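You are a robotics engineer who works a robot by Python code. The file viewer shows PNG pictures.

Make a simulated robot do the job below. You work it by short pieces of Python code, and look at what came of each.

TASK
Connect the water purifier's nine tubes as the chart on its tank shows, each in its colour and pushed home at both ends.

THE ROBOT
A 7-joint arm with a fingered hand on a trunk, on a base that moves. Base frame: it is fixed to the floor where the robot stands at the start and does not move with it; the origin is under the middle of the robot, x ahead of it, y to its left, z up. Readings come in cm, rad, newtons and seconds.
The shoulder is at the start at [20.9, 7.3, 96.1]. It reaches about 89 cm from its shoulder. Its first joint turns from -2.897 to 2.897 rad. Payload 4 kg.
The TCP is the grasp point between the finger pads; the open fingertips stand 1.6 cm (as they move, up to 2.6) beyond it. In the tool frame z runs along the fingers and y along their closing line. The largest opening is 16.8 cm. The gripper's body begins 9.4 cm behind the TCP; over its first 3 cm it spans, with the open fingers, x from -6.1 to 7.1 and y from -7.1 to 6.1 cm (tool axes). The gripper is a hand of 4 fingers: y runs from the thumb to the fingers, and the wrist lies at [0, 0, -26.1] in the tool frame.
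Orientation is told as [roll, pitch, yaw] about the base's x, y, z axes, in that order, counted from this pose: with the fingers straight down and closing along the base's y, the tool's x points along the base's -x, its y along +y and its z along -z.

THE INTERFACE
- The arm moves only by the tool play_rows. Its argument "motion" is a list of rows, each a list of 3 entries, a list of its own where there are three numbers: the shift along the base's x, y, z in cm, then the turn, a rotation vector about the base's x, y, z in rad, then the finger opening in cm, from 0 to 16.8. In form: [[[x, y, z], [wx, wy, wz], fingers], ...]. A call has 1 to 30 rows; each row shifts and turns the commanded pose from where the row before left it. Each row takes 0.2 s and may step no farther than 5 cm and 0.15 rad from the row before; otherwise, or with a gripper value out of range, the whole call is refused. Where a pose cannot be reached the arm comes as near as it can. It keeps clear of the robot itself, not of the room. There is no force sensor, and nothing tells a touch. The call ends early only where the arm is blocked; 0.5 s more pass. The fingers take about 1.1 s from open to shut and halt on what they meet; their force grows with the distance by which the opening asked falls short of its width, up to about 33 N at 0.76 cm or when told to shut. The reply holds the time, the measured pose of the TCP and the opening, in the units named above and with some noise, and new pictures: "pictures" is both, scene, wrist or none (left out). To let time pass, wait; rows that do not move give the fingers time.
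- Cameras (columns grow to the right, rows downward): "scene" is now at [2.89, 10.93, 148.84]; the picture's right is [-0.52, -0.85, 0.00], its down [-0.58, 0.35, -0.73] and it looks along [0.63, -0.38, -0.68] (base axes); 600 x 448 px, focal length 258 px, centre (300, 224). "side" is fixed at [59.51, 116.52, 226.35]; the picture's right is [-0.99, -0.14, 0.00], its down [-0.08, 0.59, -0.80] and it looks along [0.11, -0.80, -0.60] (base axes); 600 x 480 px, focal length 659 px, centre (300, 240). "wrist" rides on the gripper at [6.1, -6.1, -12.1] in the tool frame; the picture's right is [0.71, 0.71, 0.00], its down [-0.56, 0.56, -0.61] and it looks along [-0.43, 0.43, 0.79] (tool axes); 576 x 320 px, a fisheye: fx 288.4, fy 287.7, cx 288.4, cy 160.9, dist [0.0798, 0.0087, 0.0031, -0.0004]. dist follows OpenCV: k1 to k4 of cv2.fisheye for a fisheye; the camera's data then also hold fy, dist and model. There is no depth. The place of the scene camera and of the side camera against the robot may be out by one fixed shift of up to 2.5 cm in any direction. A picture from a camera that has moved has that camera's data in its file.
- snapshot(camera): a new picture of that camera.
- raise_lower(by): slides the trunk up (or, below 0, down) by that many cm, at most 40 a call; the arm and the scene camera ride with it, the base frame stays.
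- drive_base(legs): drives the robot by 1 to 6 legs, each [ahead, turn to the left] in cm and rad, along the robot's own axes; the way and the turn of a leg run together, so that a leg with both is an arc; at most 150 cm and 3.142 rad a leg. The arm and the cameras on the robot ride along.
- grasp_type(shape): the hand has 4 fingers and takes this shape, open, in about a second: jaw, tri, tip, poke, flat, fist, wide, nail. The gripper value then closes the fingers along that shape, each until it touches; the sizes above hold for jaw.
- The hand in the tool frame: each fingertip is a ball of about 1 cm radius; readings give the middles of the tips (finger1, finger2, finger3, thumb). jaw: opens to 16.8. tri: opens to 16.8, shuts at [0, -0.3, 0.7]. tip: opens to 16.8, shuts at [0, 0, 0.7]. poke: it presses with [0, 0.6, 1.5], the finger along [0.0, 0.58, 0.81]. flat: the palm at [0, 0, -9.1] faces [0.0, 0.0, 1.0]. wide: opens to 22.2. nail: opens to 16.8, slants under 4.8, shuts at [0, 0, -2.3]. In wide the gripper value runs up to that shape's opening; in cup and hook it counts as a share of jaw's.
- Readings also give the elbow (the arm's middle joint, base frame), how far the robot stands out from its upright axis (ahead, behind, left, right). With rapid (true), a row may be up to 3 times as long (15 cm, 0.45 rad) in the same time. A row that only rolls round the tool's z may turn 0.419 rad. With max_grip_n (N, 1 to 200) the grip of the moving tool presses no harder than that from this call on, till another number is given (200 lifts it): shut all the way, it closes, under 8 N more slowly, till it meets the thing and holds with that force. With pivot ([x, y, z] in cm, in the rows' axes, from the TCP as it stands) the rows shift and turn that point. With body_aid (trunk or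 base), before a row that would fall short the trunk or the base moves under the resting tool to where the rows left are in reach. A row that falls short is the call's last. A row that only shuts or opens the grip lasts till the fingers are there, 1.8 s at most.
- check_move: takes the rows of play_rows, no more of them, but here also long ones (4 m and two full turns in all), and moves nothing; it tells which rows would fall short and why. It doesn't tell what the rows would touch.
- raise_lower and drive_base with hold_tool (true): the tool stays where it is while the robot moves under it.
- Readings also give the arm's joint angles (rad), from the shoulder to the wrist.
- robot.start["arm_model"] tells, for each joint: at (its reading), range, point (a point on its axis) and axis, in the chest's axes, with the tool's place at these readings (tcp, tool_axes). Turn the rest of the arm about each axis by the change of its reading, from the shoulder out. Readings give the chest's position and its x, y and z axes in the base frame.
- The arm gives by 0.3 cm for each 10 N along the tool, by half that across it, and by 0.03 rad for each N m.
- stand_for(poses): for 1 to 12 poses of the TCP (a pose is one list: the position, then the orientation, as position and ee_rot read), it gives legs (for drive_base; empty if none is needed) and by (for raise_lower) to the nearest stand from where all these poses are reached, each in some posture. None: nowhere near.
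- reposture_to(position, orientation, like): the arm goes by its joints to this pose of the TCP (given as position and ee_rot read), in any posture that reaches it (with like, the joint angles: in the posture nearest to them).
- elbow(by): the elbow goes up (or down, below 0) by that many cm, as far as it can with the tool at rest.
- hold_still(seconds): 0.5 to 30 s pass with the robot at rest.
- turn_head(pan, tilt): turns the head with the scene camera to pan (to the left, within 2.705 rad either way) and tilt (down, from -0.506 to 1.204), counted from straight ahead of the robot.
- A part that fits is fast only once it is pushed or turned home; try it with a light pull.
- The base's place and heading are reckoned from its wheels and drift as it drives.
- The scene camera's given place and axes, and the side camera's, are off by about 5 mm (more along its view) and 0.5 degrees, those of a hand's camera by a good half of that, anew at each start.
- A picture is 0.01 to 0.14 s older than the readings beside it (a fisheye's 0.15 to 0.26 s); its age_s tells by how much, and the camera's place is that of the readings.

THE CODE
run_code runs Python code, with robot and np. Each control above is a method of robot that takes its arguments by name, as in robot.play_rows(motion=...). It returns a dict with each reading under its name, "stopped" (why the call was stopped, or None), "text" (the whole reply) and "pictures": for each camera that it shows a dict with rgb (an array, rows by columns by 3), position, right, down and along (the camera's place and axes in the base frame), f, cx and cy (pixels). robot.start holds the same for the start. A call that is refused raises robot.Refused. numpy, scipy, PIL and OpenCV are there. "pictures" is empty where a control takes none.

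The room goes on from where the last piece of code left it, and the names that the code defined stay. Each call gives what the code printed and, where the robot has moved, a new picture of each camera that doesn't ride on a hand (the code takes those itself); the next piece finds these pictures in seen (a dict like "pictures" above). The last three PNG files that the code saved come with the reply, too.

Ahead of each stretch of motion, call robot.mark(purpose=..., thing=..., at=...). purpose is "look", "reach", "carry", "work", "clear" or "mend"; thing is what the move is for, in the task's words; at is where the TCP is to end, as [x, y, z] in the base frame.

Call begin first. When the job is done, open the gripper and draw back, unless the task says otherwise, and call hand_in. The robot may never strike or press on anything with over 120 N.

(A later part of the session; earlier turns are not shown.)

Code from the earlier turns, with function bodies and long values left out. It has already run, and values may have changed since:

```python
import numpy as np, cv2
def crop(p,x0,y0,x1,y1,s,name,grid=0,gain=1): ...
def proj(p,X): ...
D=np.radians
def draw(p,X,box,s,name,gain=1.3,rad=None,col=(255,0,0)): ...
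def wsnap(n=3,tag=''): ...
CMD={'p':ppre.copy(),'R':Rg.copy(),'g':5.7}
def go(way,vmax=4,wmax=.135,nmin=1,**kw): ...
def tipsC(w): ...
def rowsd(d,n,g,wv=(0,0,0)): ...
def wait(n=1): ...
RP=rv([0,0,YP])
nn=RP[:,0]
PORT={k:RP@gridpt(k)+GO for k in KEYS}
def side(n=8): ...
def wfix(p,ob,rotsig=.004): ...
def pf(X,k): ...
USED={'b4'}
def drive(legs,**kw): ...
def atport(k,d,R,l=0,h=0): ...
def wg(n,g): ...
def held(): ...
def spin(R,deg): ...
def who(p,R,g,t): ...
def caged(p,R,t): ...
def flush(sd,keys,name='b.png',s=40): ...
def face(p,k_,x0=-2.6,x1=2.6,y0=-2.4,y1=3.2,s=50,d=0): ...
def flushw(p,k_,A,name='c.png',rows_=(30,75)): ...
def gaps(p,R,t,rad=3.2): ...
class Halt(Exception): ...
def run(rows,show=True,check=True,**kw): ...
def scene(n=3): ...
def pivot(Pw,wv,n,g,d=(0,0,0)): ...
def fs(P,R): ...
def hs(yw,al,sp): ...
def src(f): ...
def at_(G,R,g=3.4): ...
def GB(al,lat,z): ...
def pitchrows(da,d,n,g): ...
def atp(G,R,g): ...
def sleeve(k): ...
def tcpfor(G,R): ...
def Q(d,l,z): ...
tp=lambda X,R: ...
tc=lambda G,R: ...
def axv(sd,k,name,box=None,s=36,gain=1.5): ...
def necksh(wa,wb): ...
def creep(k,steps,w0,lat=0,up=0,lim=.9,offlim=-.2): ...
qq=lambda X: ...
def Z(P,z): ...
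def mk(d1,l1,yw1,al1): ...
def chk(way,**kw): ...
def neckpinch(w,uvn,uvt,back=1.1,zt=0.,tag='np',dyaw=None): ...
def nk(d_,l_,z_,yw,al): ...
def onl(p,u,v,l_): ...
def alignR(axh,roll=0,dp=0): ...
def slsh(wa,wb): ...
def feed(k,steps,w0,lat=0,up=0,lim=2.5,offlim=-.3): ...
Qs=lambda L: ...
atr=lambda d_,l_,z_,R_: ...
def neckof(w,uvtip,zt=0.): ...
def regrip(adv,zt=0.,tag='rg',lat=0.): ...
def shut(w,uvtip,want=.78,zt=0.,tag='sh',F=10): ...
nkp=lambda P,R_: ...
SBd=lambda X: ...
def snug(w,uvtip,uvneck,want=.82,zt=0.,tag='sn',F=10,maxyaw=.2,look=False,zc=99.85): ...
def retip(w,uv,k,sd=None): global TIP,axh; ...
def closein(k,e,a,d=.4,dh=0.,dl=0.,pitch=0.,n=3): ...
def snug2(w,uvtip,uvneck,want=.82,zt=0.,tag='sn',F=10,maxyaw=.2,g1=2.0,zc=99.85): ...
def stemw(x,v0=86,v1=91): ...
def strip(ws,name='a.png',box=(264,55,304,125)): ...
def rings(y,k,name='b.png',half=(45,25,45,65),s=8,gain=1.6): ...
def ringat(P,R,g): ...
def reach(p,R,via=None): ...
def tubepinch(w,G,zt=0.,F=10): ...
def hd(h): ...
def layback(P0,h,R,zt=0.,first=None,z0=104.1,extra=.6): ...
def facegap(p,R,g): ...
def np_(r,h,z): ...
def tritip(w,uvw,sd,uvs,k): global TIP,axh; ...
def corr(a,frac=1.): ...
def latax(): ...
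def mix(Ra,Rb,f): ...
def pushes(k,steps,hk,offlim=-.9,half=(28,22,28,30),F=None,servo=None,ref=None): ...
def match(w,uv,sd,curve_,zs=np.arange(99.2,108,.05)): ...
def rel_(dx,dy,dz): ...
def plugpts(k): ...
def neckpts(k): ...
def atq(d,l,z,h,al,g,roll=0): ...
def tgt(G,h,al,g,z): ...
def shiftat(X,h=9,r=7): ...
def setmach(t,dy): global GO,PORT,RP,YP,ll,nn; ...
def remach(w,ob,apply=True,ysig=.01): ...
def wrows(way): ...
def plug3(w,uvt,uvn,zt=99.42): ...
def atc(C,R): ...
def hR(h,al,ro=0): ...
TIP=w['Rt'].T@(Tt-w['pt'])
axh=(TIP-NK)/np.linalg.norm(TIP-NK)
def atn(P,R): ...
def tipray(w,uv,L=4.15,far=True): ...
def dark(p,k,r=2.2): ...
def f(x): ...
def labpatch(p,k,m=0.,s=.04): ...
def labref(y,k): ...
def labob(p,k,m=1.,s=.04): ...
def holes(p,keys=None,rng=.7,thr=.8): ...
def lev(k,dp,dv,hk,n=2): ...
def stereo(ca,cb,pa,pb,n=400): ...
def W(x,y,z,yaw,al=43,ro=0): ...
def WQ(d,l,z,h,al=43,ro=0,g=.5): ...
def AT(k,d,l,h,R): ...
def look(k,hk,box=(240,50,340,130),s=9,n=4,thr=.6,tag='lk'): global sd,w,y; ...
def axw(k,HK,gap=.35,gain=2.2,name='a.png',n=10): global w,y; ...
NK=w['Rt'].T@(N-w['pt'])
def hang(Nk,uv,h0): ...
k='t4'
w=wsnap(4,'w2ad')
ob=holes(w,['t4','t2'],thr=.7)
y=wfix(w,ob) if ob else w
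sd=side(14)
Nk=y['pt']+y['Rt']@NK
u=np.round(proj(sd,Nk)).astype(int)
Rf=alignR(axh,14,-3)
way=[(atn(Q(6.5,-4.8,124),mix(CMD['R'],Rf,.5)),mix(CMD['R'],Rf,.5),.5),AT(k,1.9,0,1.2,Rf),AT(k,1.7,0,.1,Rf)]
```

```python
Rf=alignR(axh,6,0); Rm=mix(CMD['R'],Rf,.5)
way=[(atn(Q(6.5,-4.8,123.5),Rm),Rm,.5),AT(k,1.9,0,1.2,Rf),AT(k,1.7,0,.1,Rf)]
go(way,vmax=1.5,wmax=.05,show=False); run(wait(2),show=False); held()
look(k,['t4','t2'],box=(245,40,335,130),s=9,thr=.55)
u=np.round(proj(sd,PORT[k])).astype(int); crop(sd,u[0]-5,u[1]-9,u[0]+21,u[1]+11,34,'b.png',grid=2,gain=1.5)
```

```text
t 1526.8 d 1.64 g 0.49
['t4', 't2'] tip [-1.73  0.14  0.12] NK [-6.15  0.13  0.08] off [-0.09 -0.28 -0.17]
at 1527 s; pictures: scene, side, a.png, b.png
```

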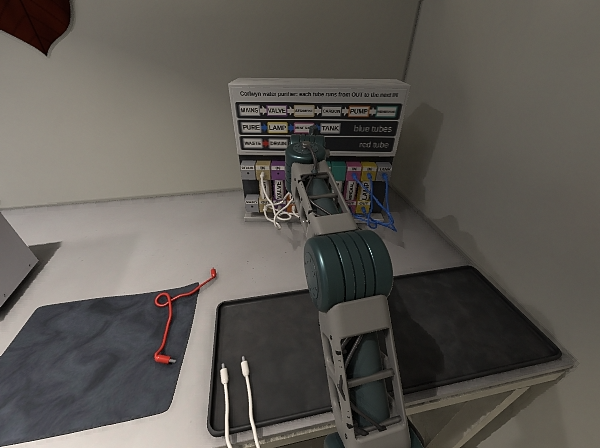

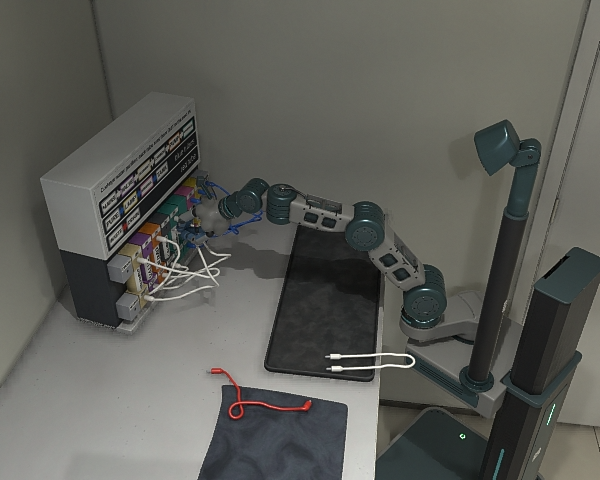

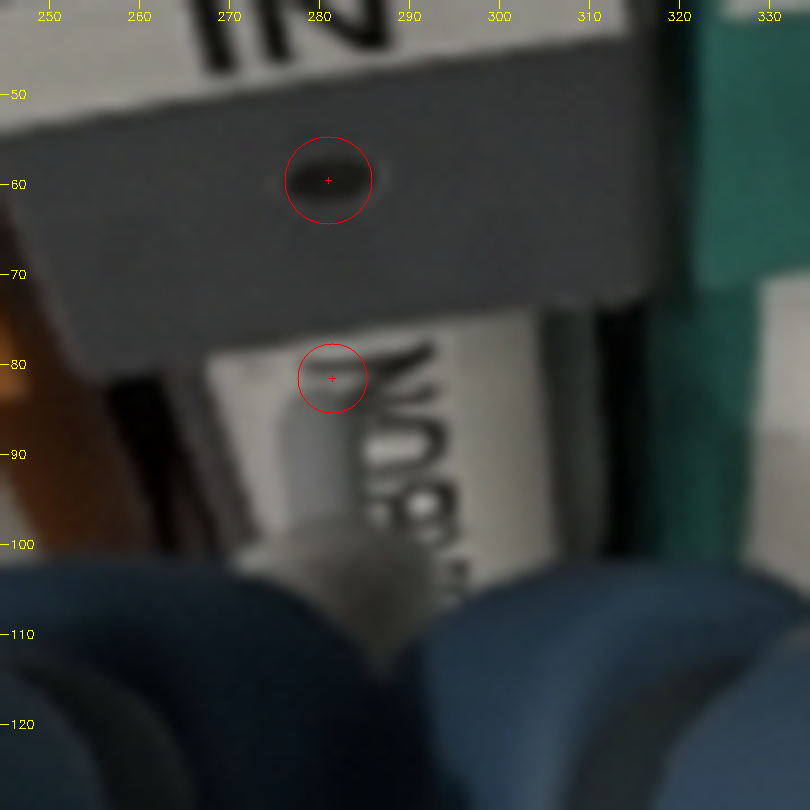

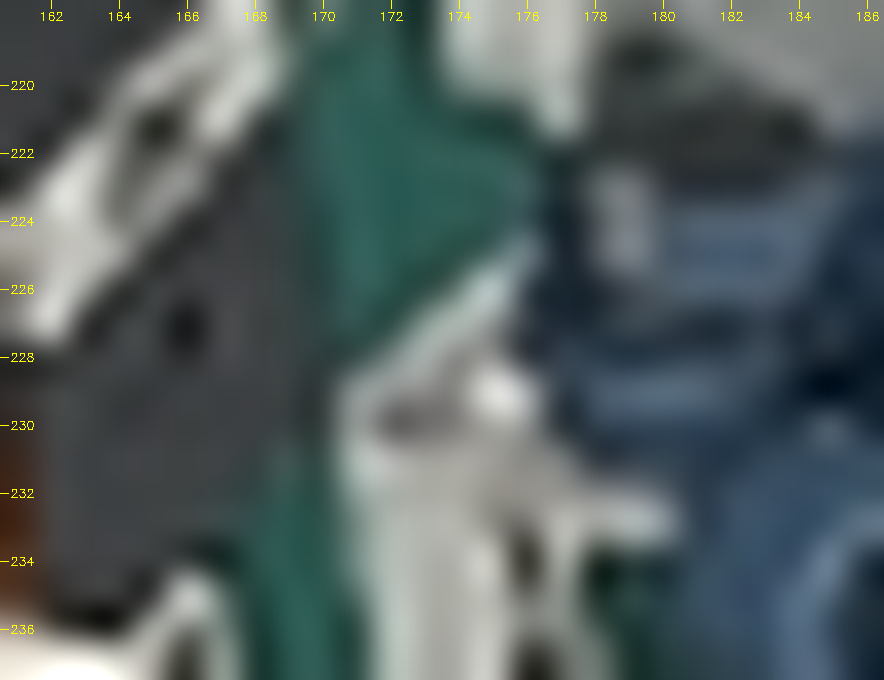

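```python
e,a=tritip(y,(280,85),sd,(171.4,229.5),k); print(pf(tipray(y,(280,85),L=4.3),k))
robot.mark(purpose='work',thing='white tube into CARBON IN',at=[float(x) for x in PORT[k]-3.3*nn+[0,0,1]])
a2=np.array([a[0],a[1],a[2]*.7]); a2/=np.linalg.norm(a2)
run(pivot(CMD['p']+CMD['R']@TIP,corr(a2),3,.5,RP@(np.array([-.55,0,0])-e))+wait(2),show=False)
look(k,['t4','t2'],box=(250,55,315,115),s=12,thr=.55); held()
```

```text
tip [-1.86  0.26 -0.09] res [0.02, 0.02] len 4.29 axis [ 1.    0.03 -0.04] rel 34.2 8.1
rel 34.6 lat 8.2 world pitch -1.9 head 1.8
[-1.85  0.27 -0.06]
['t4', 't2'] tip [-0.58  0.03  0.07] NK [-4.87  0.04  0.12] off [-0.12 -0.25 -0.1 ]
t 1527.9 d 1.64 g 0.49
at 1528 s; pictures: scene, side, a.png, b.png
```

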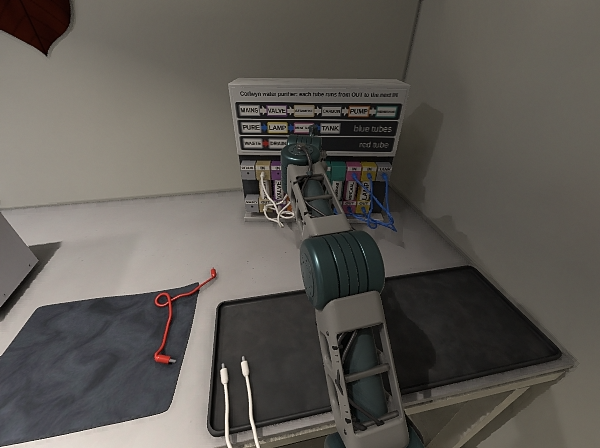

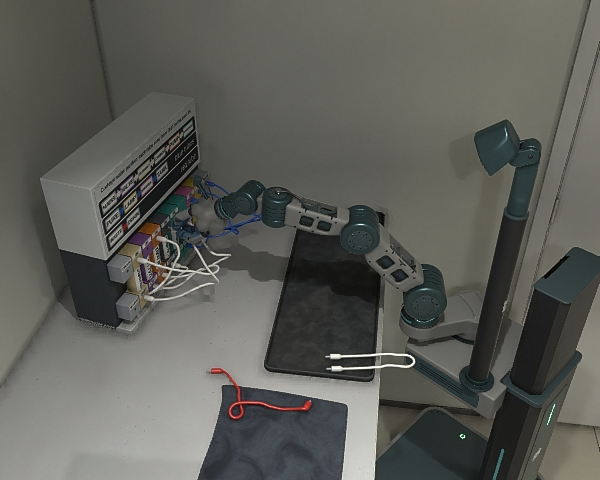

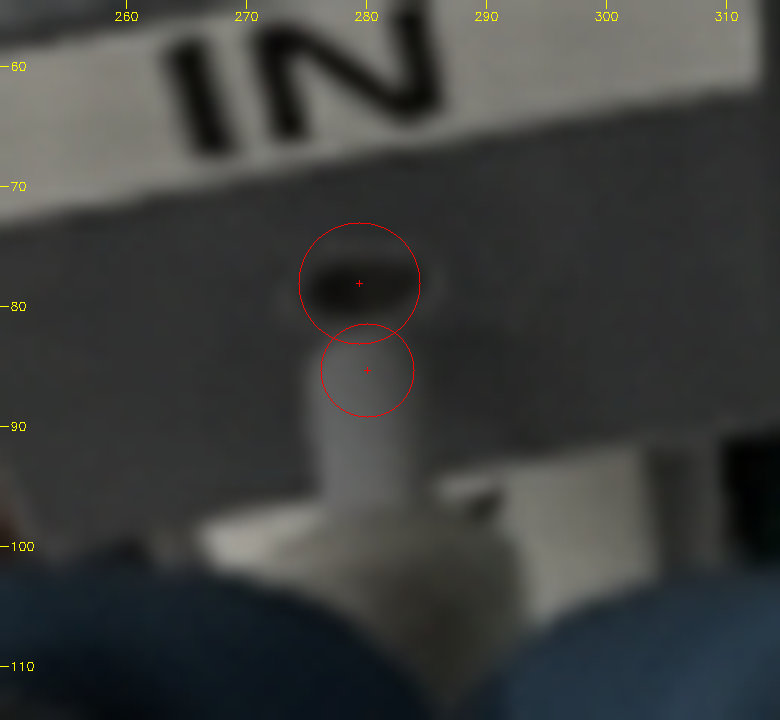

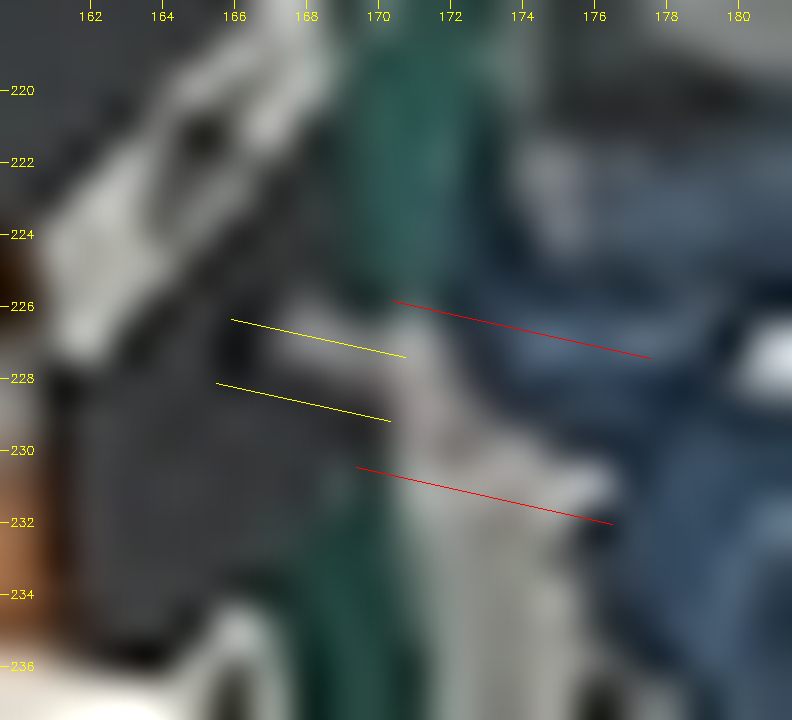

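```python
labref(y,k); HK=['t2','Lt4']
w2=feed(k,[.3,.3,.3,.25],w,lat=-.03,up=-.17); held()
sd=side(12); axv(sd,k,'b.png')
```

```text
step 0.3 shift (np.float64(-0.2), np.float64(1.2), 0.9) d 1.64 off [-0.13 -0.62 -0.22] tip [-0.29 -0.38 -0.22]
step 0.3 shift (np.float64(0.4), np.float64(1.8), 0.71) d 1.64 off [-0.24 -0.53 -0.15] tip [-0.1  -0.28 -0.16]
step 0.3 shift (np.float64(0.2), np.float64(2.0), 0.57) d 1.64 off [-0.24 -0.51 -0.09] tip [ 0.19 -0.27 -0.11]
step 0.25 shift (np.float64(0.2), np.float64(1.8), 0.53) d 1.64 off [-0.34 -0.45 -0.08] tip [ 0.35 -0.21 -0.1 ]
t 1530.6 d 1.64 g 0.46
at 1531 s; pictures: scene, side, a.png, b.png
```

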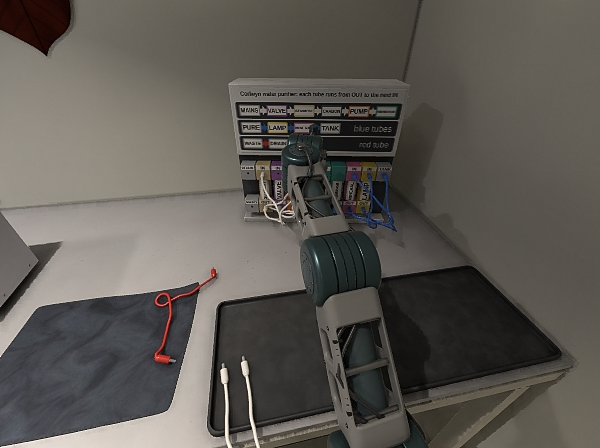

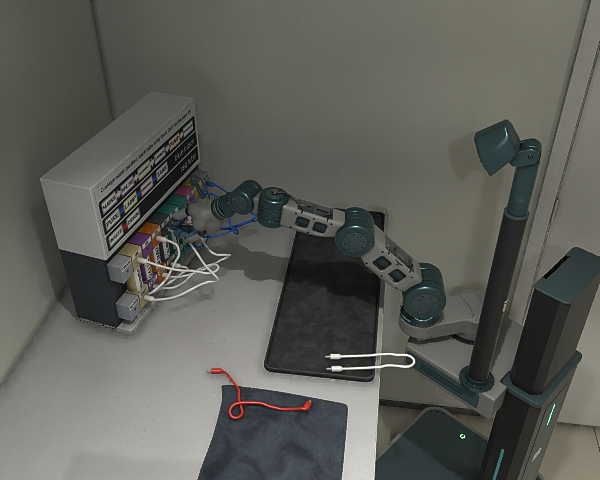

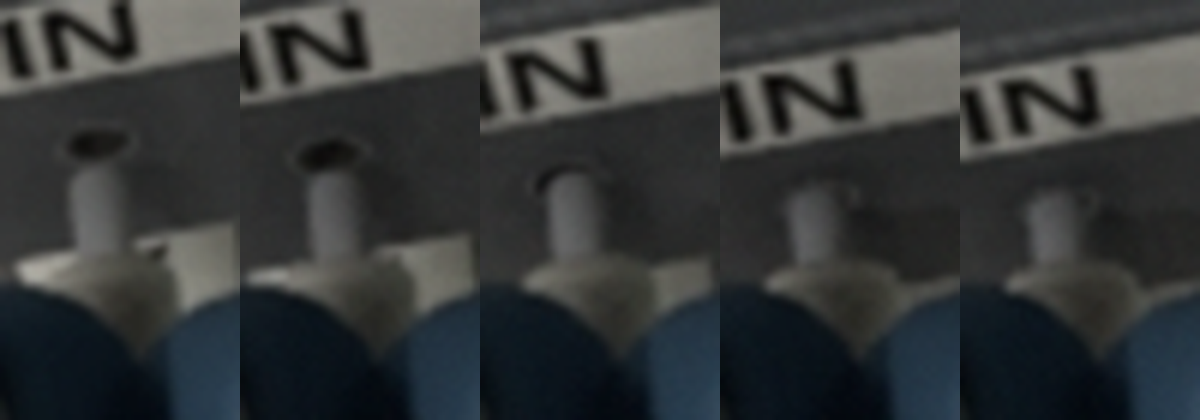

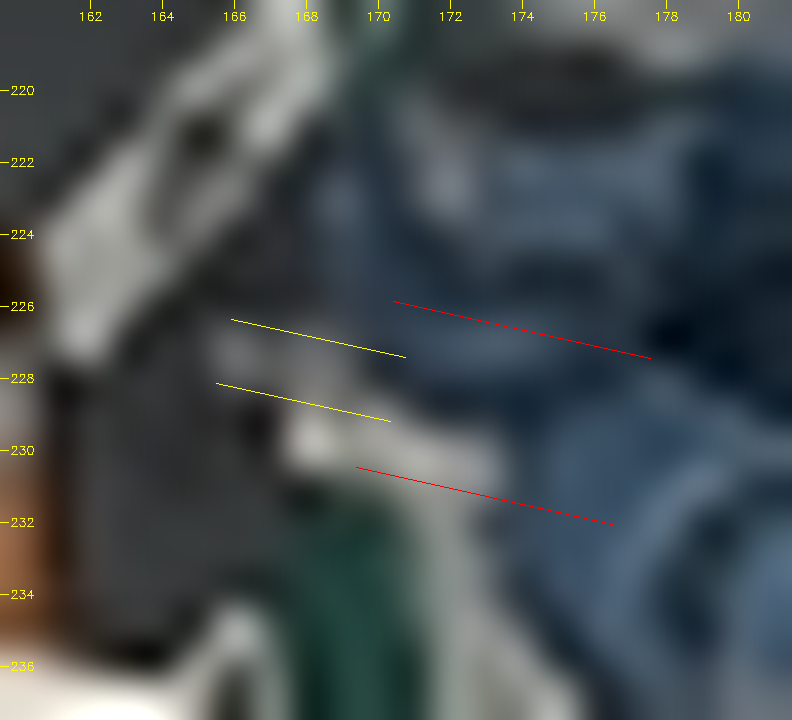

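```python
y=lev(k,4,[.2,-.02,.1],HK)
y=pushes(k,[.25,.25,.22],HK,offlim=-.95,F=28,servo=(-.02,.08),ref=NK)
sd=side(14); axv(sd,k,'c.png'); axw(k,HK,gap=.35,name='b.png',n=5)
```

```text
2 NK [-3.78 -0.06  0.15] off [-0.37 -0.3   0.01] d 1.65
0 2 pt [-3.77 -0.06  0.15] off [-0.37 -0.3   0.  ] d 1.65 0.47
0.25 2 pt [-3.67 -0.07  0.17] off [-0.51 -0.35  0.09] d 1.65 0.47
0.25 2 pt [-3.46  0.08 -0.01] off [-0.55 -0.24 -0.02] d 1.65 0.47
0.22 2 pt [-3.39  0.06  0.03] off [-0.7  -0.17 -0.06] d 1.65 0.47
['t2', 't4'] [-3.39  0.06  0.03] [array([-3.04, -0.85,  1.76]), array([-3.95, -0.52,  0.23]), array([-3.63,  1.08,  0.44]), array([-2.79,  0.87,  1.91])] [-0.7  -0.17 -0.06]
at 1533 s; pictures: scene, side, a.png, c.png, b.png
```

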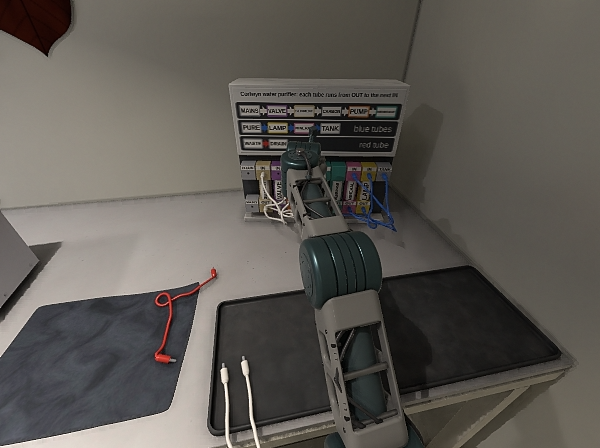

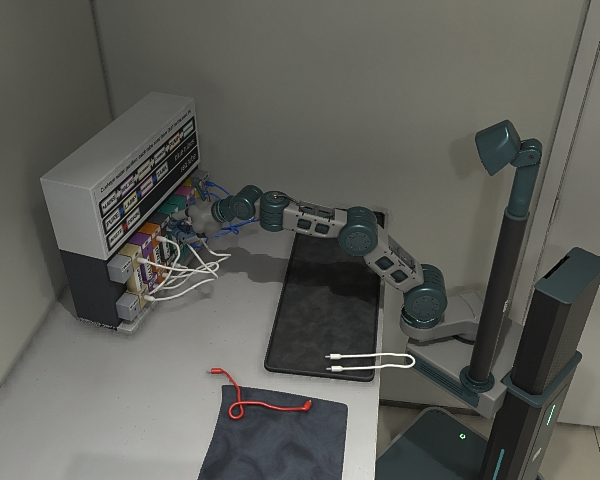

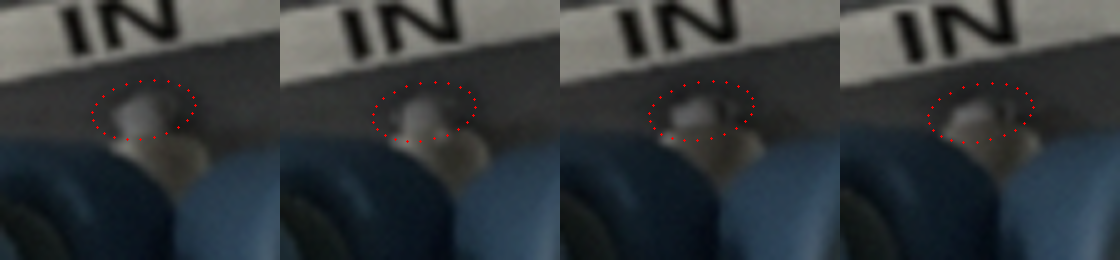

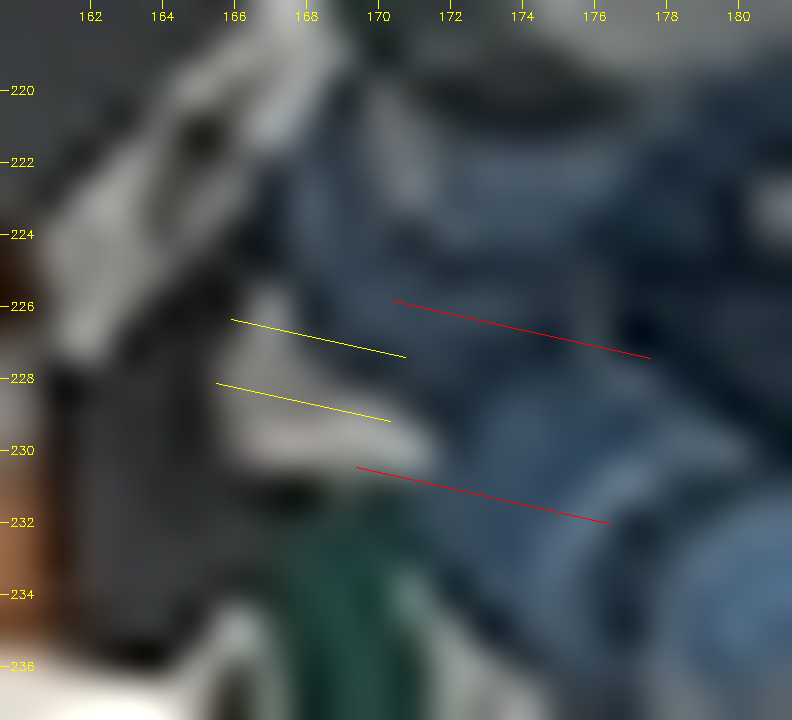

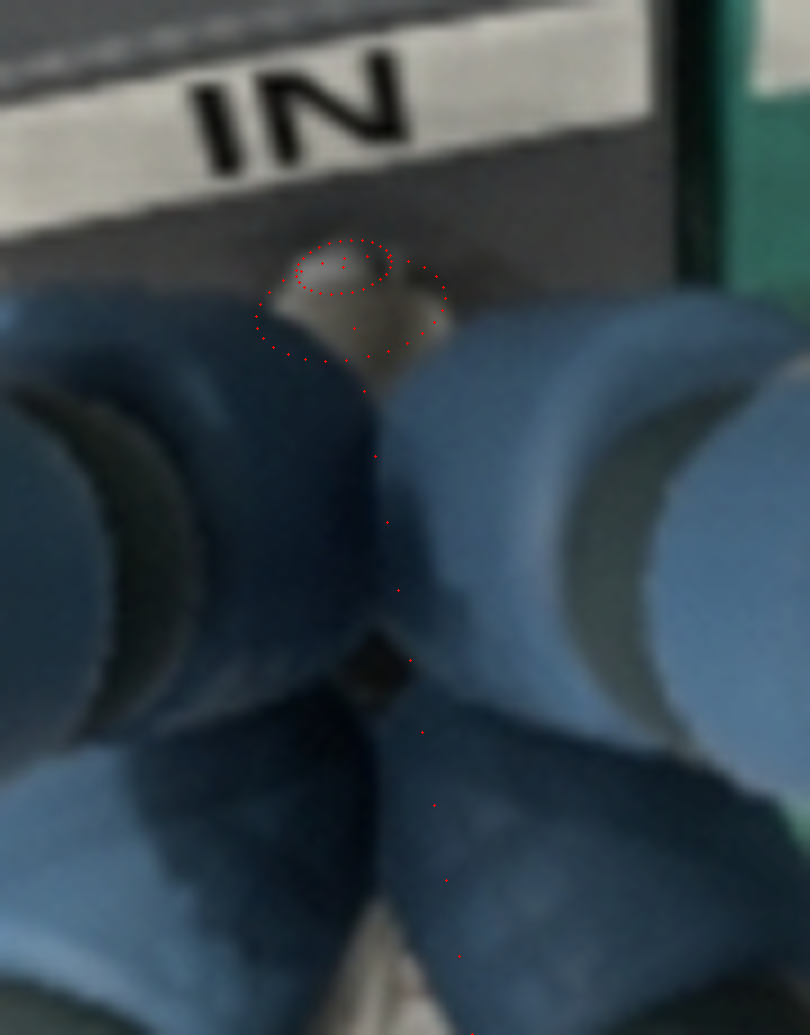

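```python
run(rowsd(RP@np.array([.08,.1,-.05]),1,.5)+wait(1),show=False,check=False)
y=pushes(k,[.15,.15],HK,offlim=-1.0,F=32,servo=(.15,-.02),ref=NK)
sd=side(14); axv(sd,k,'c.png'); axw(k,HK,gap=0,name='b.png',n=5)
```

```text
0 2 pt [-3.27 -0.01  0.13] off [-0.66 -0.34  0.1 ] d 1.65 0.47
0.15 2 pt [-3.21  0.09  0.03] off [-0.75 -0.38  0.13] d 1.65 0.47
0.15 2 pt [-3.21  0.1   0.01] off [-0.9  -0.43  0.16] d 1.65 0.47
['t2', 't4'] [-3.21  0.1   0.01] [array([-2.86, -0.81,  1.75]), array([-3.77, -0.49,  0.22]), array([-3.45,  1.11,  0.42]), array([-2.61,  0.91,  1.89])] [-0.9  -0.43  0.16]
at 1535 s; pictures: scene, side, a.png, c.png, b.png
```

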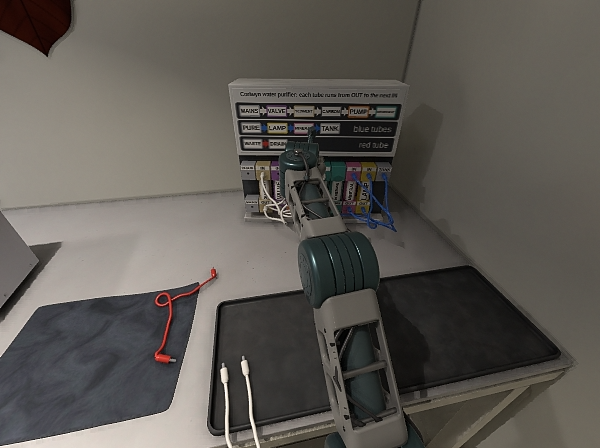

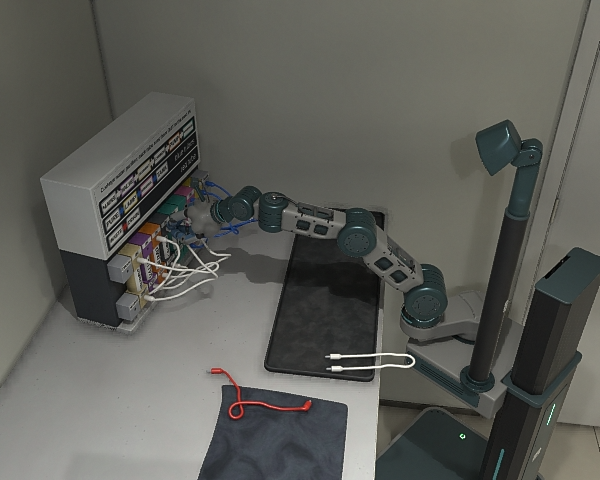

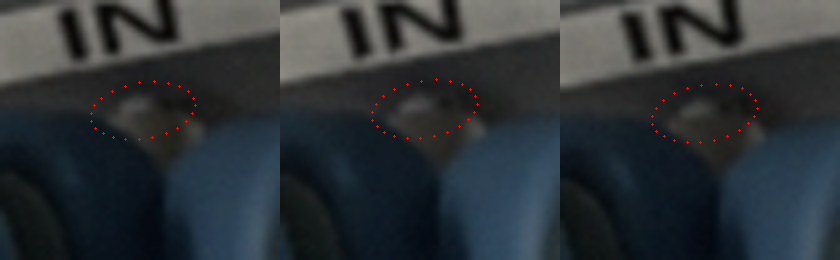

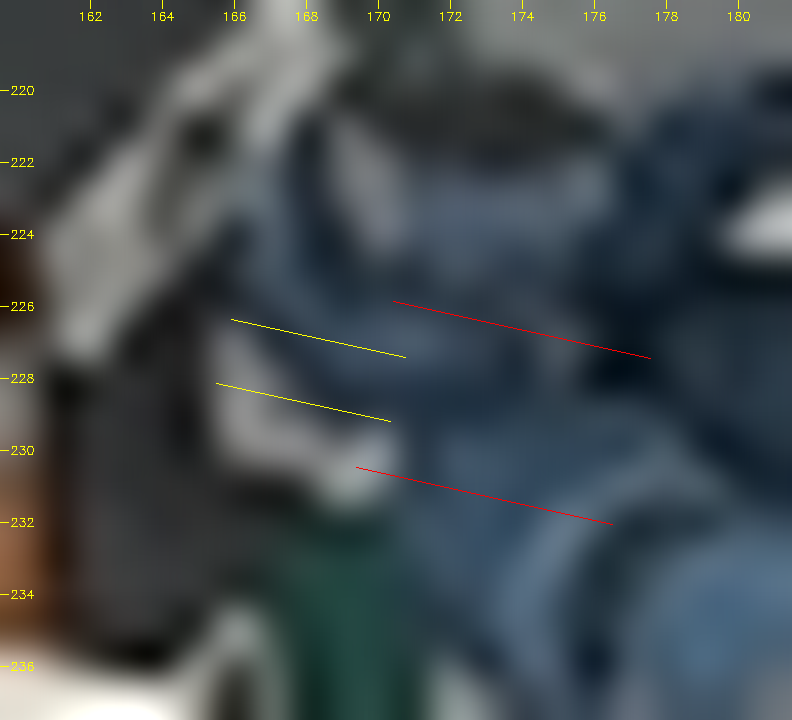

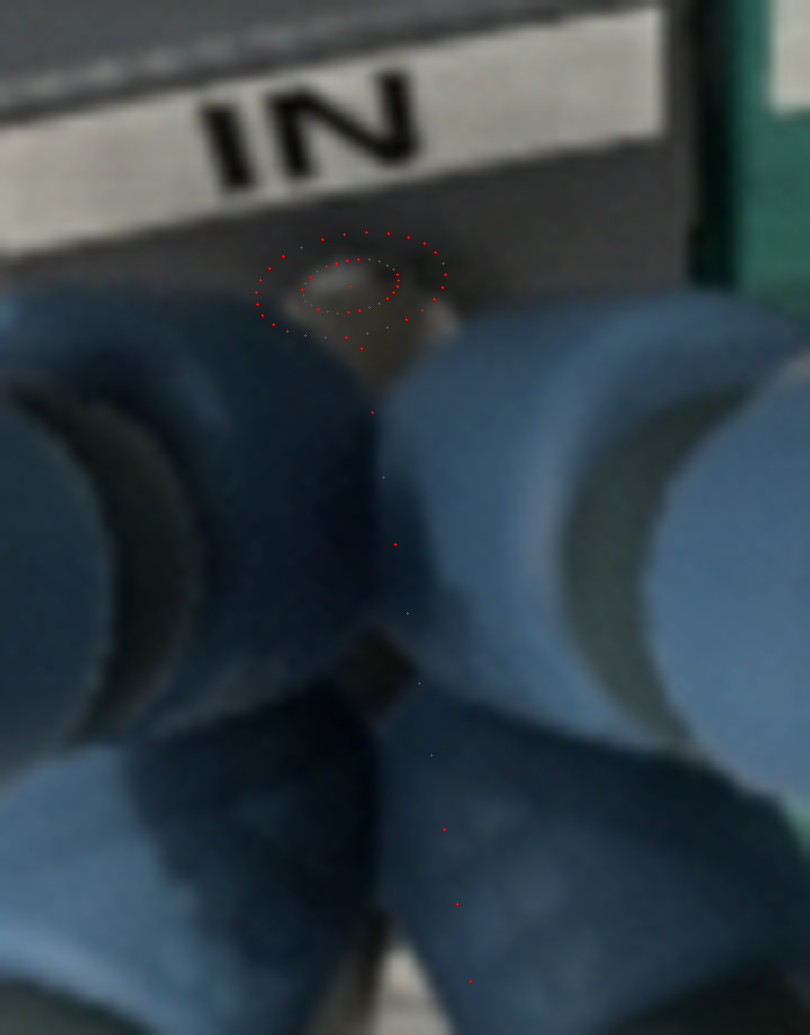

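```python
run(rowsd(RP@np.array([0,-.1,.25]),1,.5)+wait(2),show=False,check=False)
y=pushes(k,[.1],HK,offlim=-1.0,F=32,ref=NK)
sd=side(14); axv(sd,k,'c.png'); axw(k,HK,gap=0,name='b.png',n=5)
```

```text
0 2 pt [-3.13  0.1   0.12] off [-0.81 -0.32  0.01] d 1.65 0.47
0.1 2 pt [-2.99  0.    0.16] off [-0.77 -0.42  0.05] d 1.65 0.47
['t2', 't4'] [-2.99 -0.    0.16] [array([-2.64, -0.91,  1.9 ]), array([-3.55, -0.59,  0.37]), array([-3.23,  1.02,  0.57]), array([-2.38,  0.81,  2.03])] [-0.78 -0.42  0.05]
at 1536 s; pictures: scene, side, a.png, c.png, b.png
```

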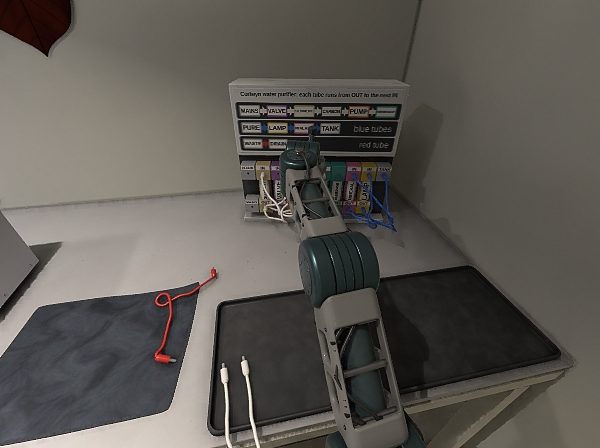

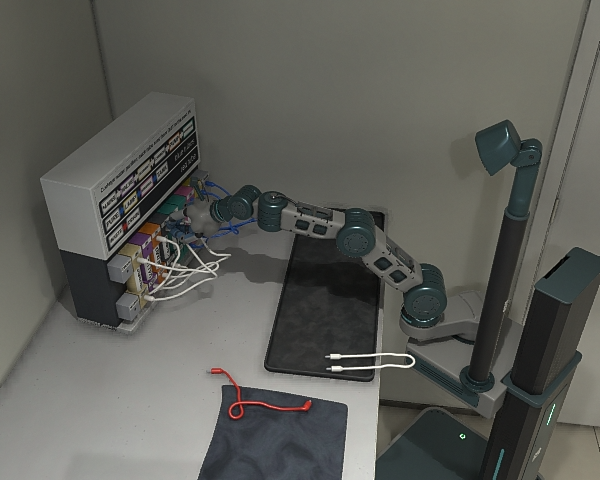

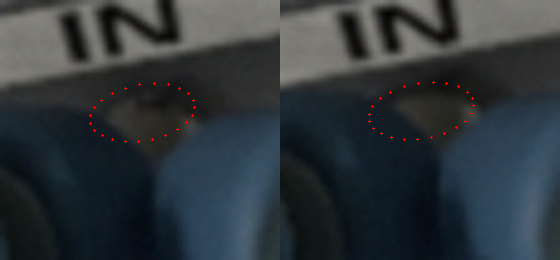

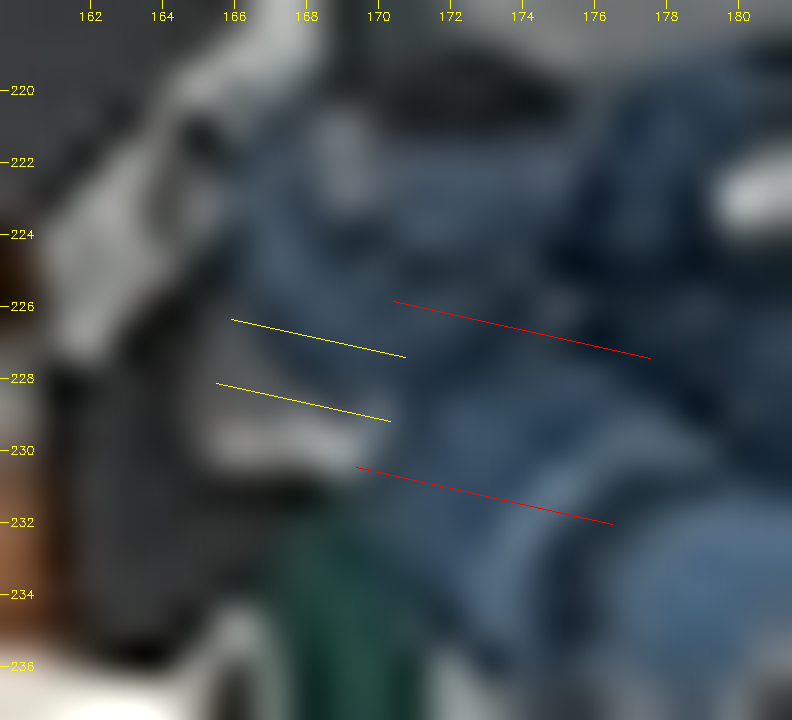

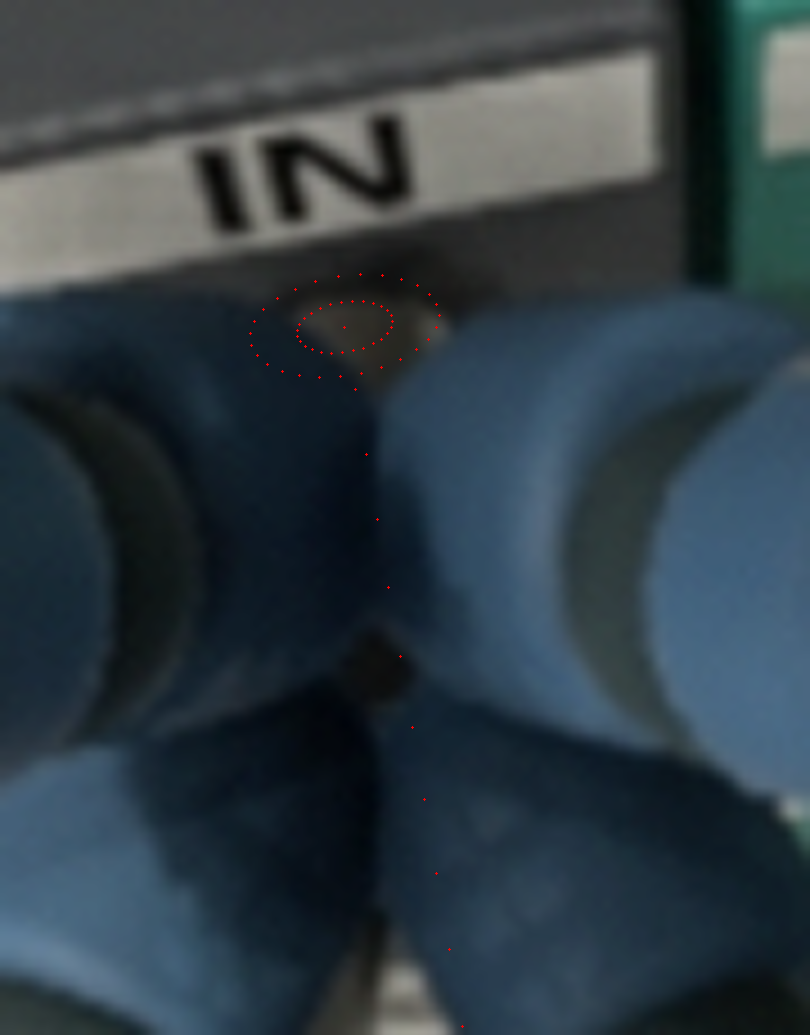

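```python
run(rowsd(RP@np.array([.12,0,.1]),1,.5)+wait(2),show=False,check=False)
y=pushes(k,[.15,.12],HK,offlim=-1.0,F=32,ref=NK)
sd=side(14); axv(sd,k,'c.png'); axw(k,HK,gap=0,name='b.png',n=5)
```

```text
0 2 pt [-2.84  0.05  0.19] off [-0.74 -0.38 -0.01] d 1.65 0.47
0.15 2 pt [-2.81  0.05  0.23] off [-0.86 -0.37  0.03] d 1.65 0.47
0.12 2 pt [-2.78  0.07  0.22] off [-0.94 -0.35  0.02] d 1.65 0.41
['t2', 't4'] [-2.78  0.07  0.22] [array([-2.41, -0.84,  1.95]), array([-3.34, -0.52,  0.43]), array([-3.01,  1.09,  0.63]), array([-2.16,  0.88,  2.09])] [-0.94 -0.35  0.02]
at 1538 s; pictures: scene, side, a.png, c.png, b.png
```

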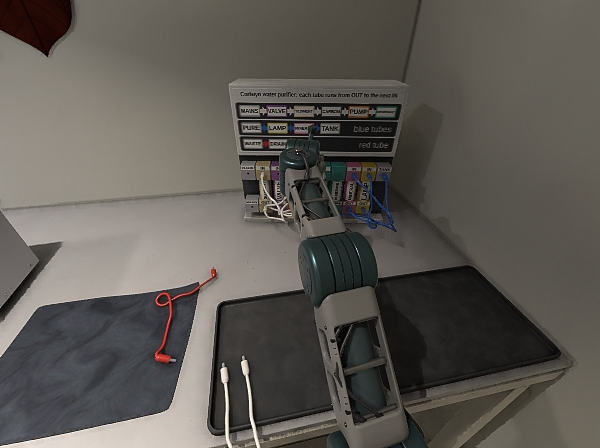

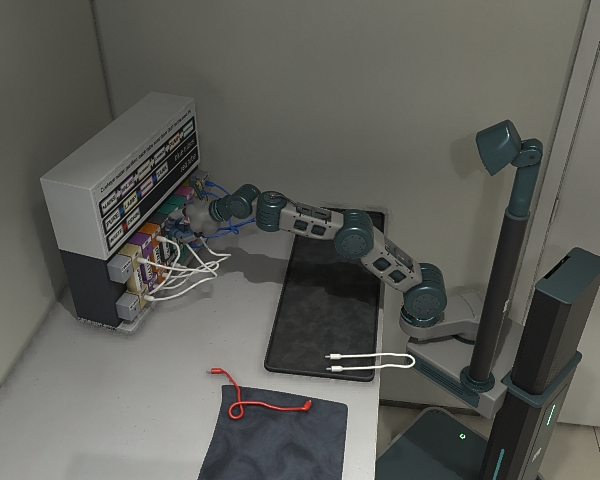

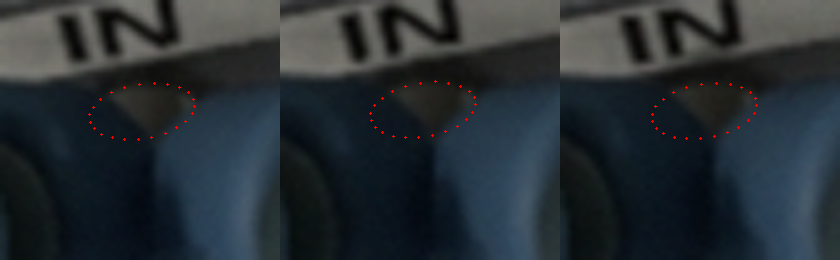

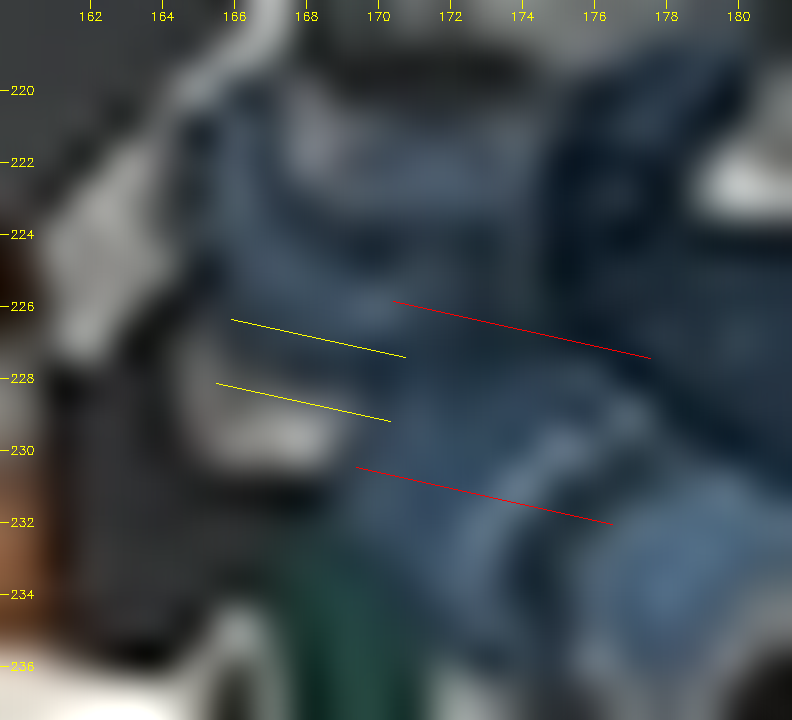

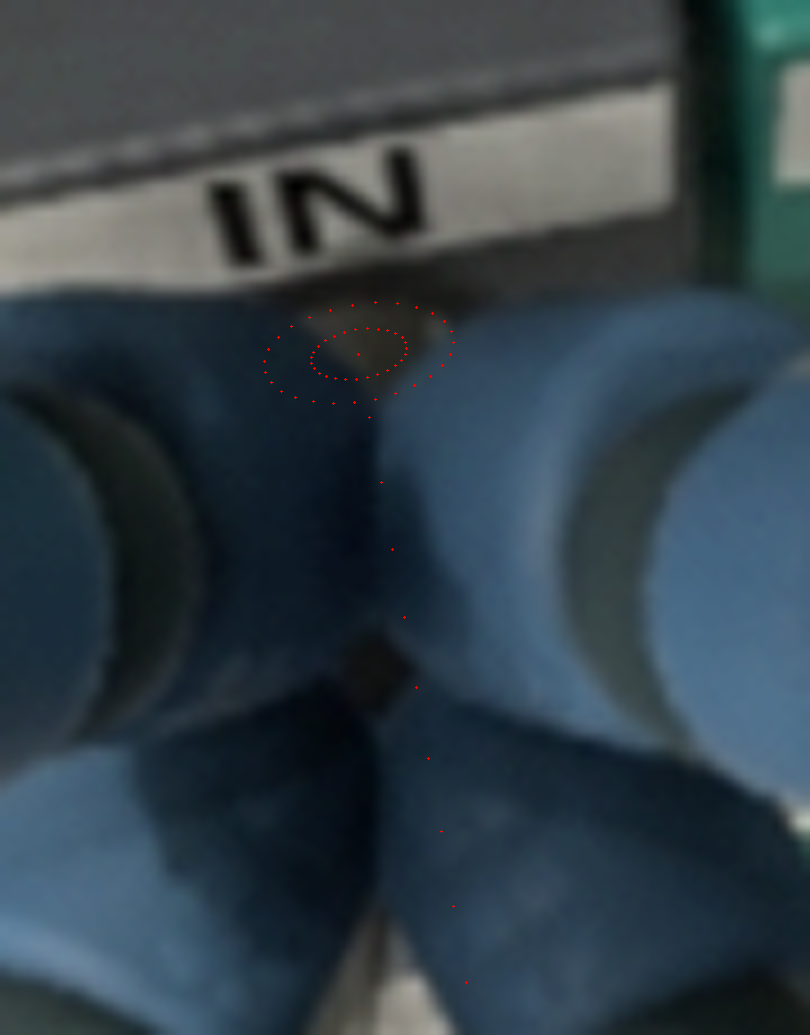

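```python
run(rowsd(-.85*nn,1,.5),show=False,check=False)
run(rowsd(-.55*nn,2,.5)+wait(1),max_grip_n=8,show=False,check=False)
axw(k,HK,gap=0,name='b.png',n=4)
```

```text
['t2', 't4'] [-3.19 -0.06  0.12] [array([-2.85, -0.97,  1.86]), array([-3.76, -0.65,  0.32]), array([-3.43,  0.96,  0.53]), array([-2.6 ,  0.75,  2.  ])] [ 0.02 -0.49 -0.09]
at 1540 s; pictures: scene, side, b.png
```

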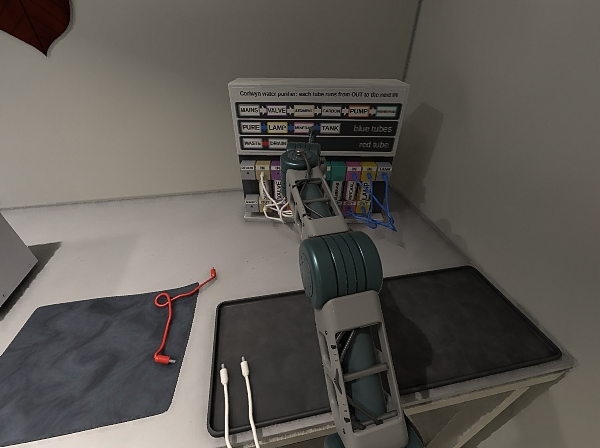

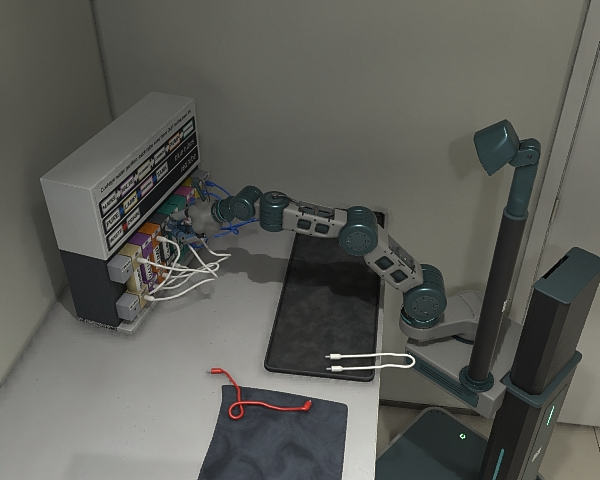

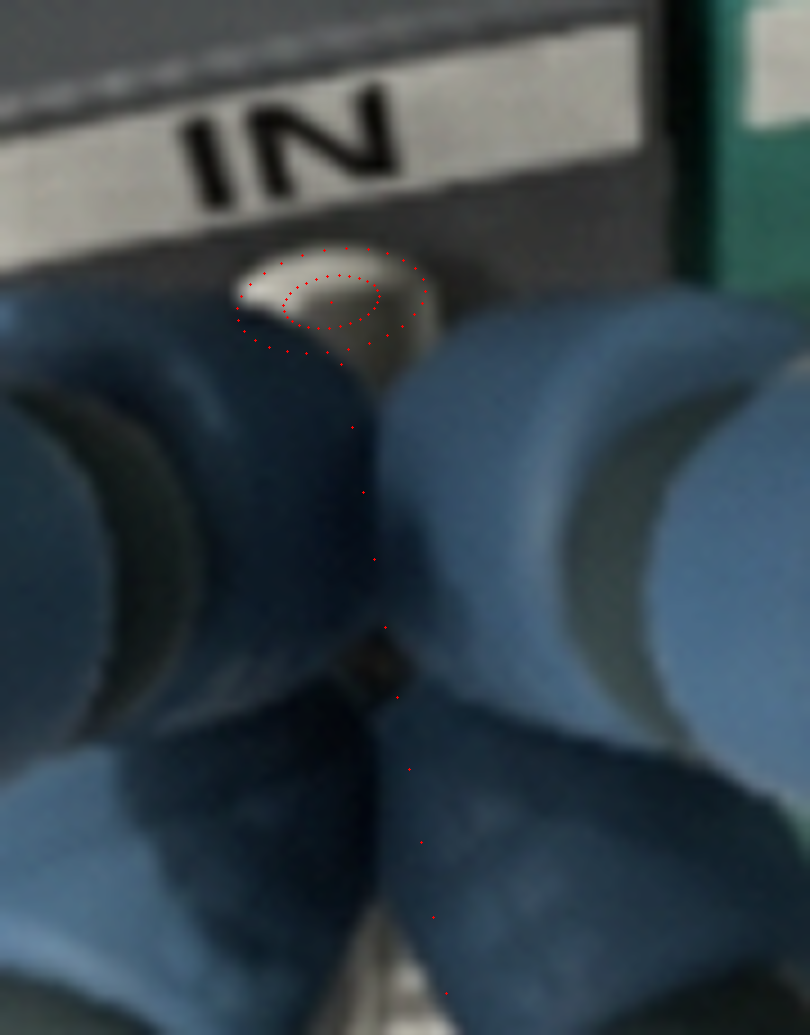

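```python
USED.add('t4')
robot.mark(purpose='clear',thing='white tube, CARBON IN end',at=[float(x) for x in Q(26,-2,126)])
run(rowsd(.15*nn,1,3.2)+wg(2,3.2),show=False,check=False,max_grip_n=10)
way=[WQ(4.4,-4.8,121.4,-8,33,5,3.2),WQ(9,-4.5,124.5,-4,35,3,3.2),WQ(18,-3,126,4,40,0,3.2),WQ(26,-2,124,12,43,0,3.2)]
go(way,vmax=4,wmax=.1,show=False); run(wait(1),show=False)
sd=side(14); sc=scene(10); flush(sd,['b1','t4','t3','t1'],'c.png')
crop(sd,195,340,425,430,4.5,'a.png',grid=10,gain=1.2); crop(sc,140,255,270,448,5,'b.png',grid=10,gain=1.2)
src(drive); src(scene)
```

```text
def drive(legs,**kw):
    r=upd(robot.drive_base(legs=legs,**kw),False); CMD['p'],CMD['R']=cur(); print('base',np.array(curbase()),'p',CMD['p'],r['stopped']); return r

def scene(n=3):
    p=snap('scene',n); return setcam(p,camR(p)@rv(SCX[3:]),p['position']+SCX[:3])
at 1543 s; pictures: scene, side, c.png, a.png, b.png
```

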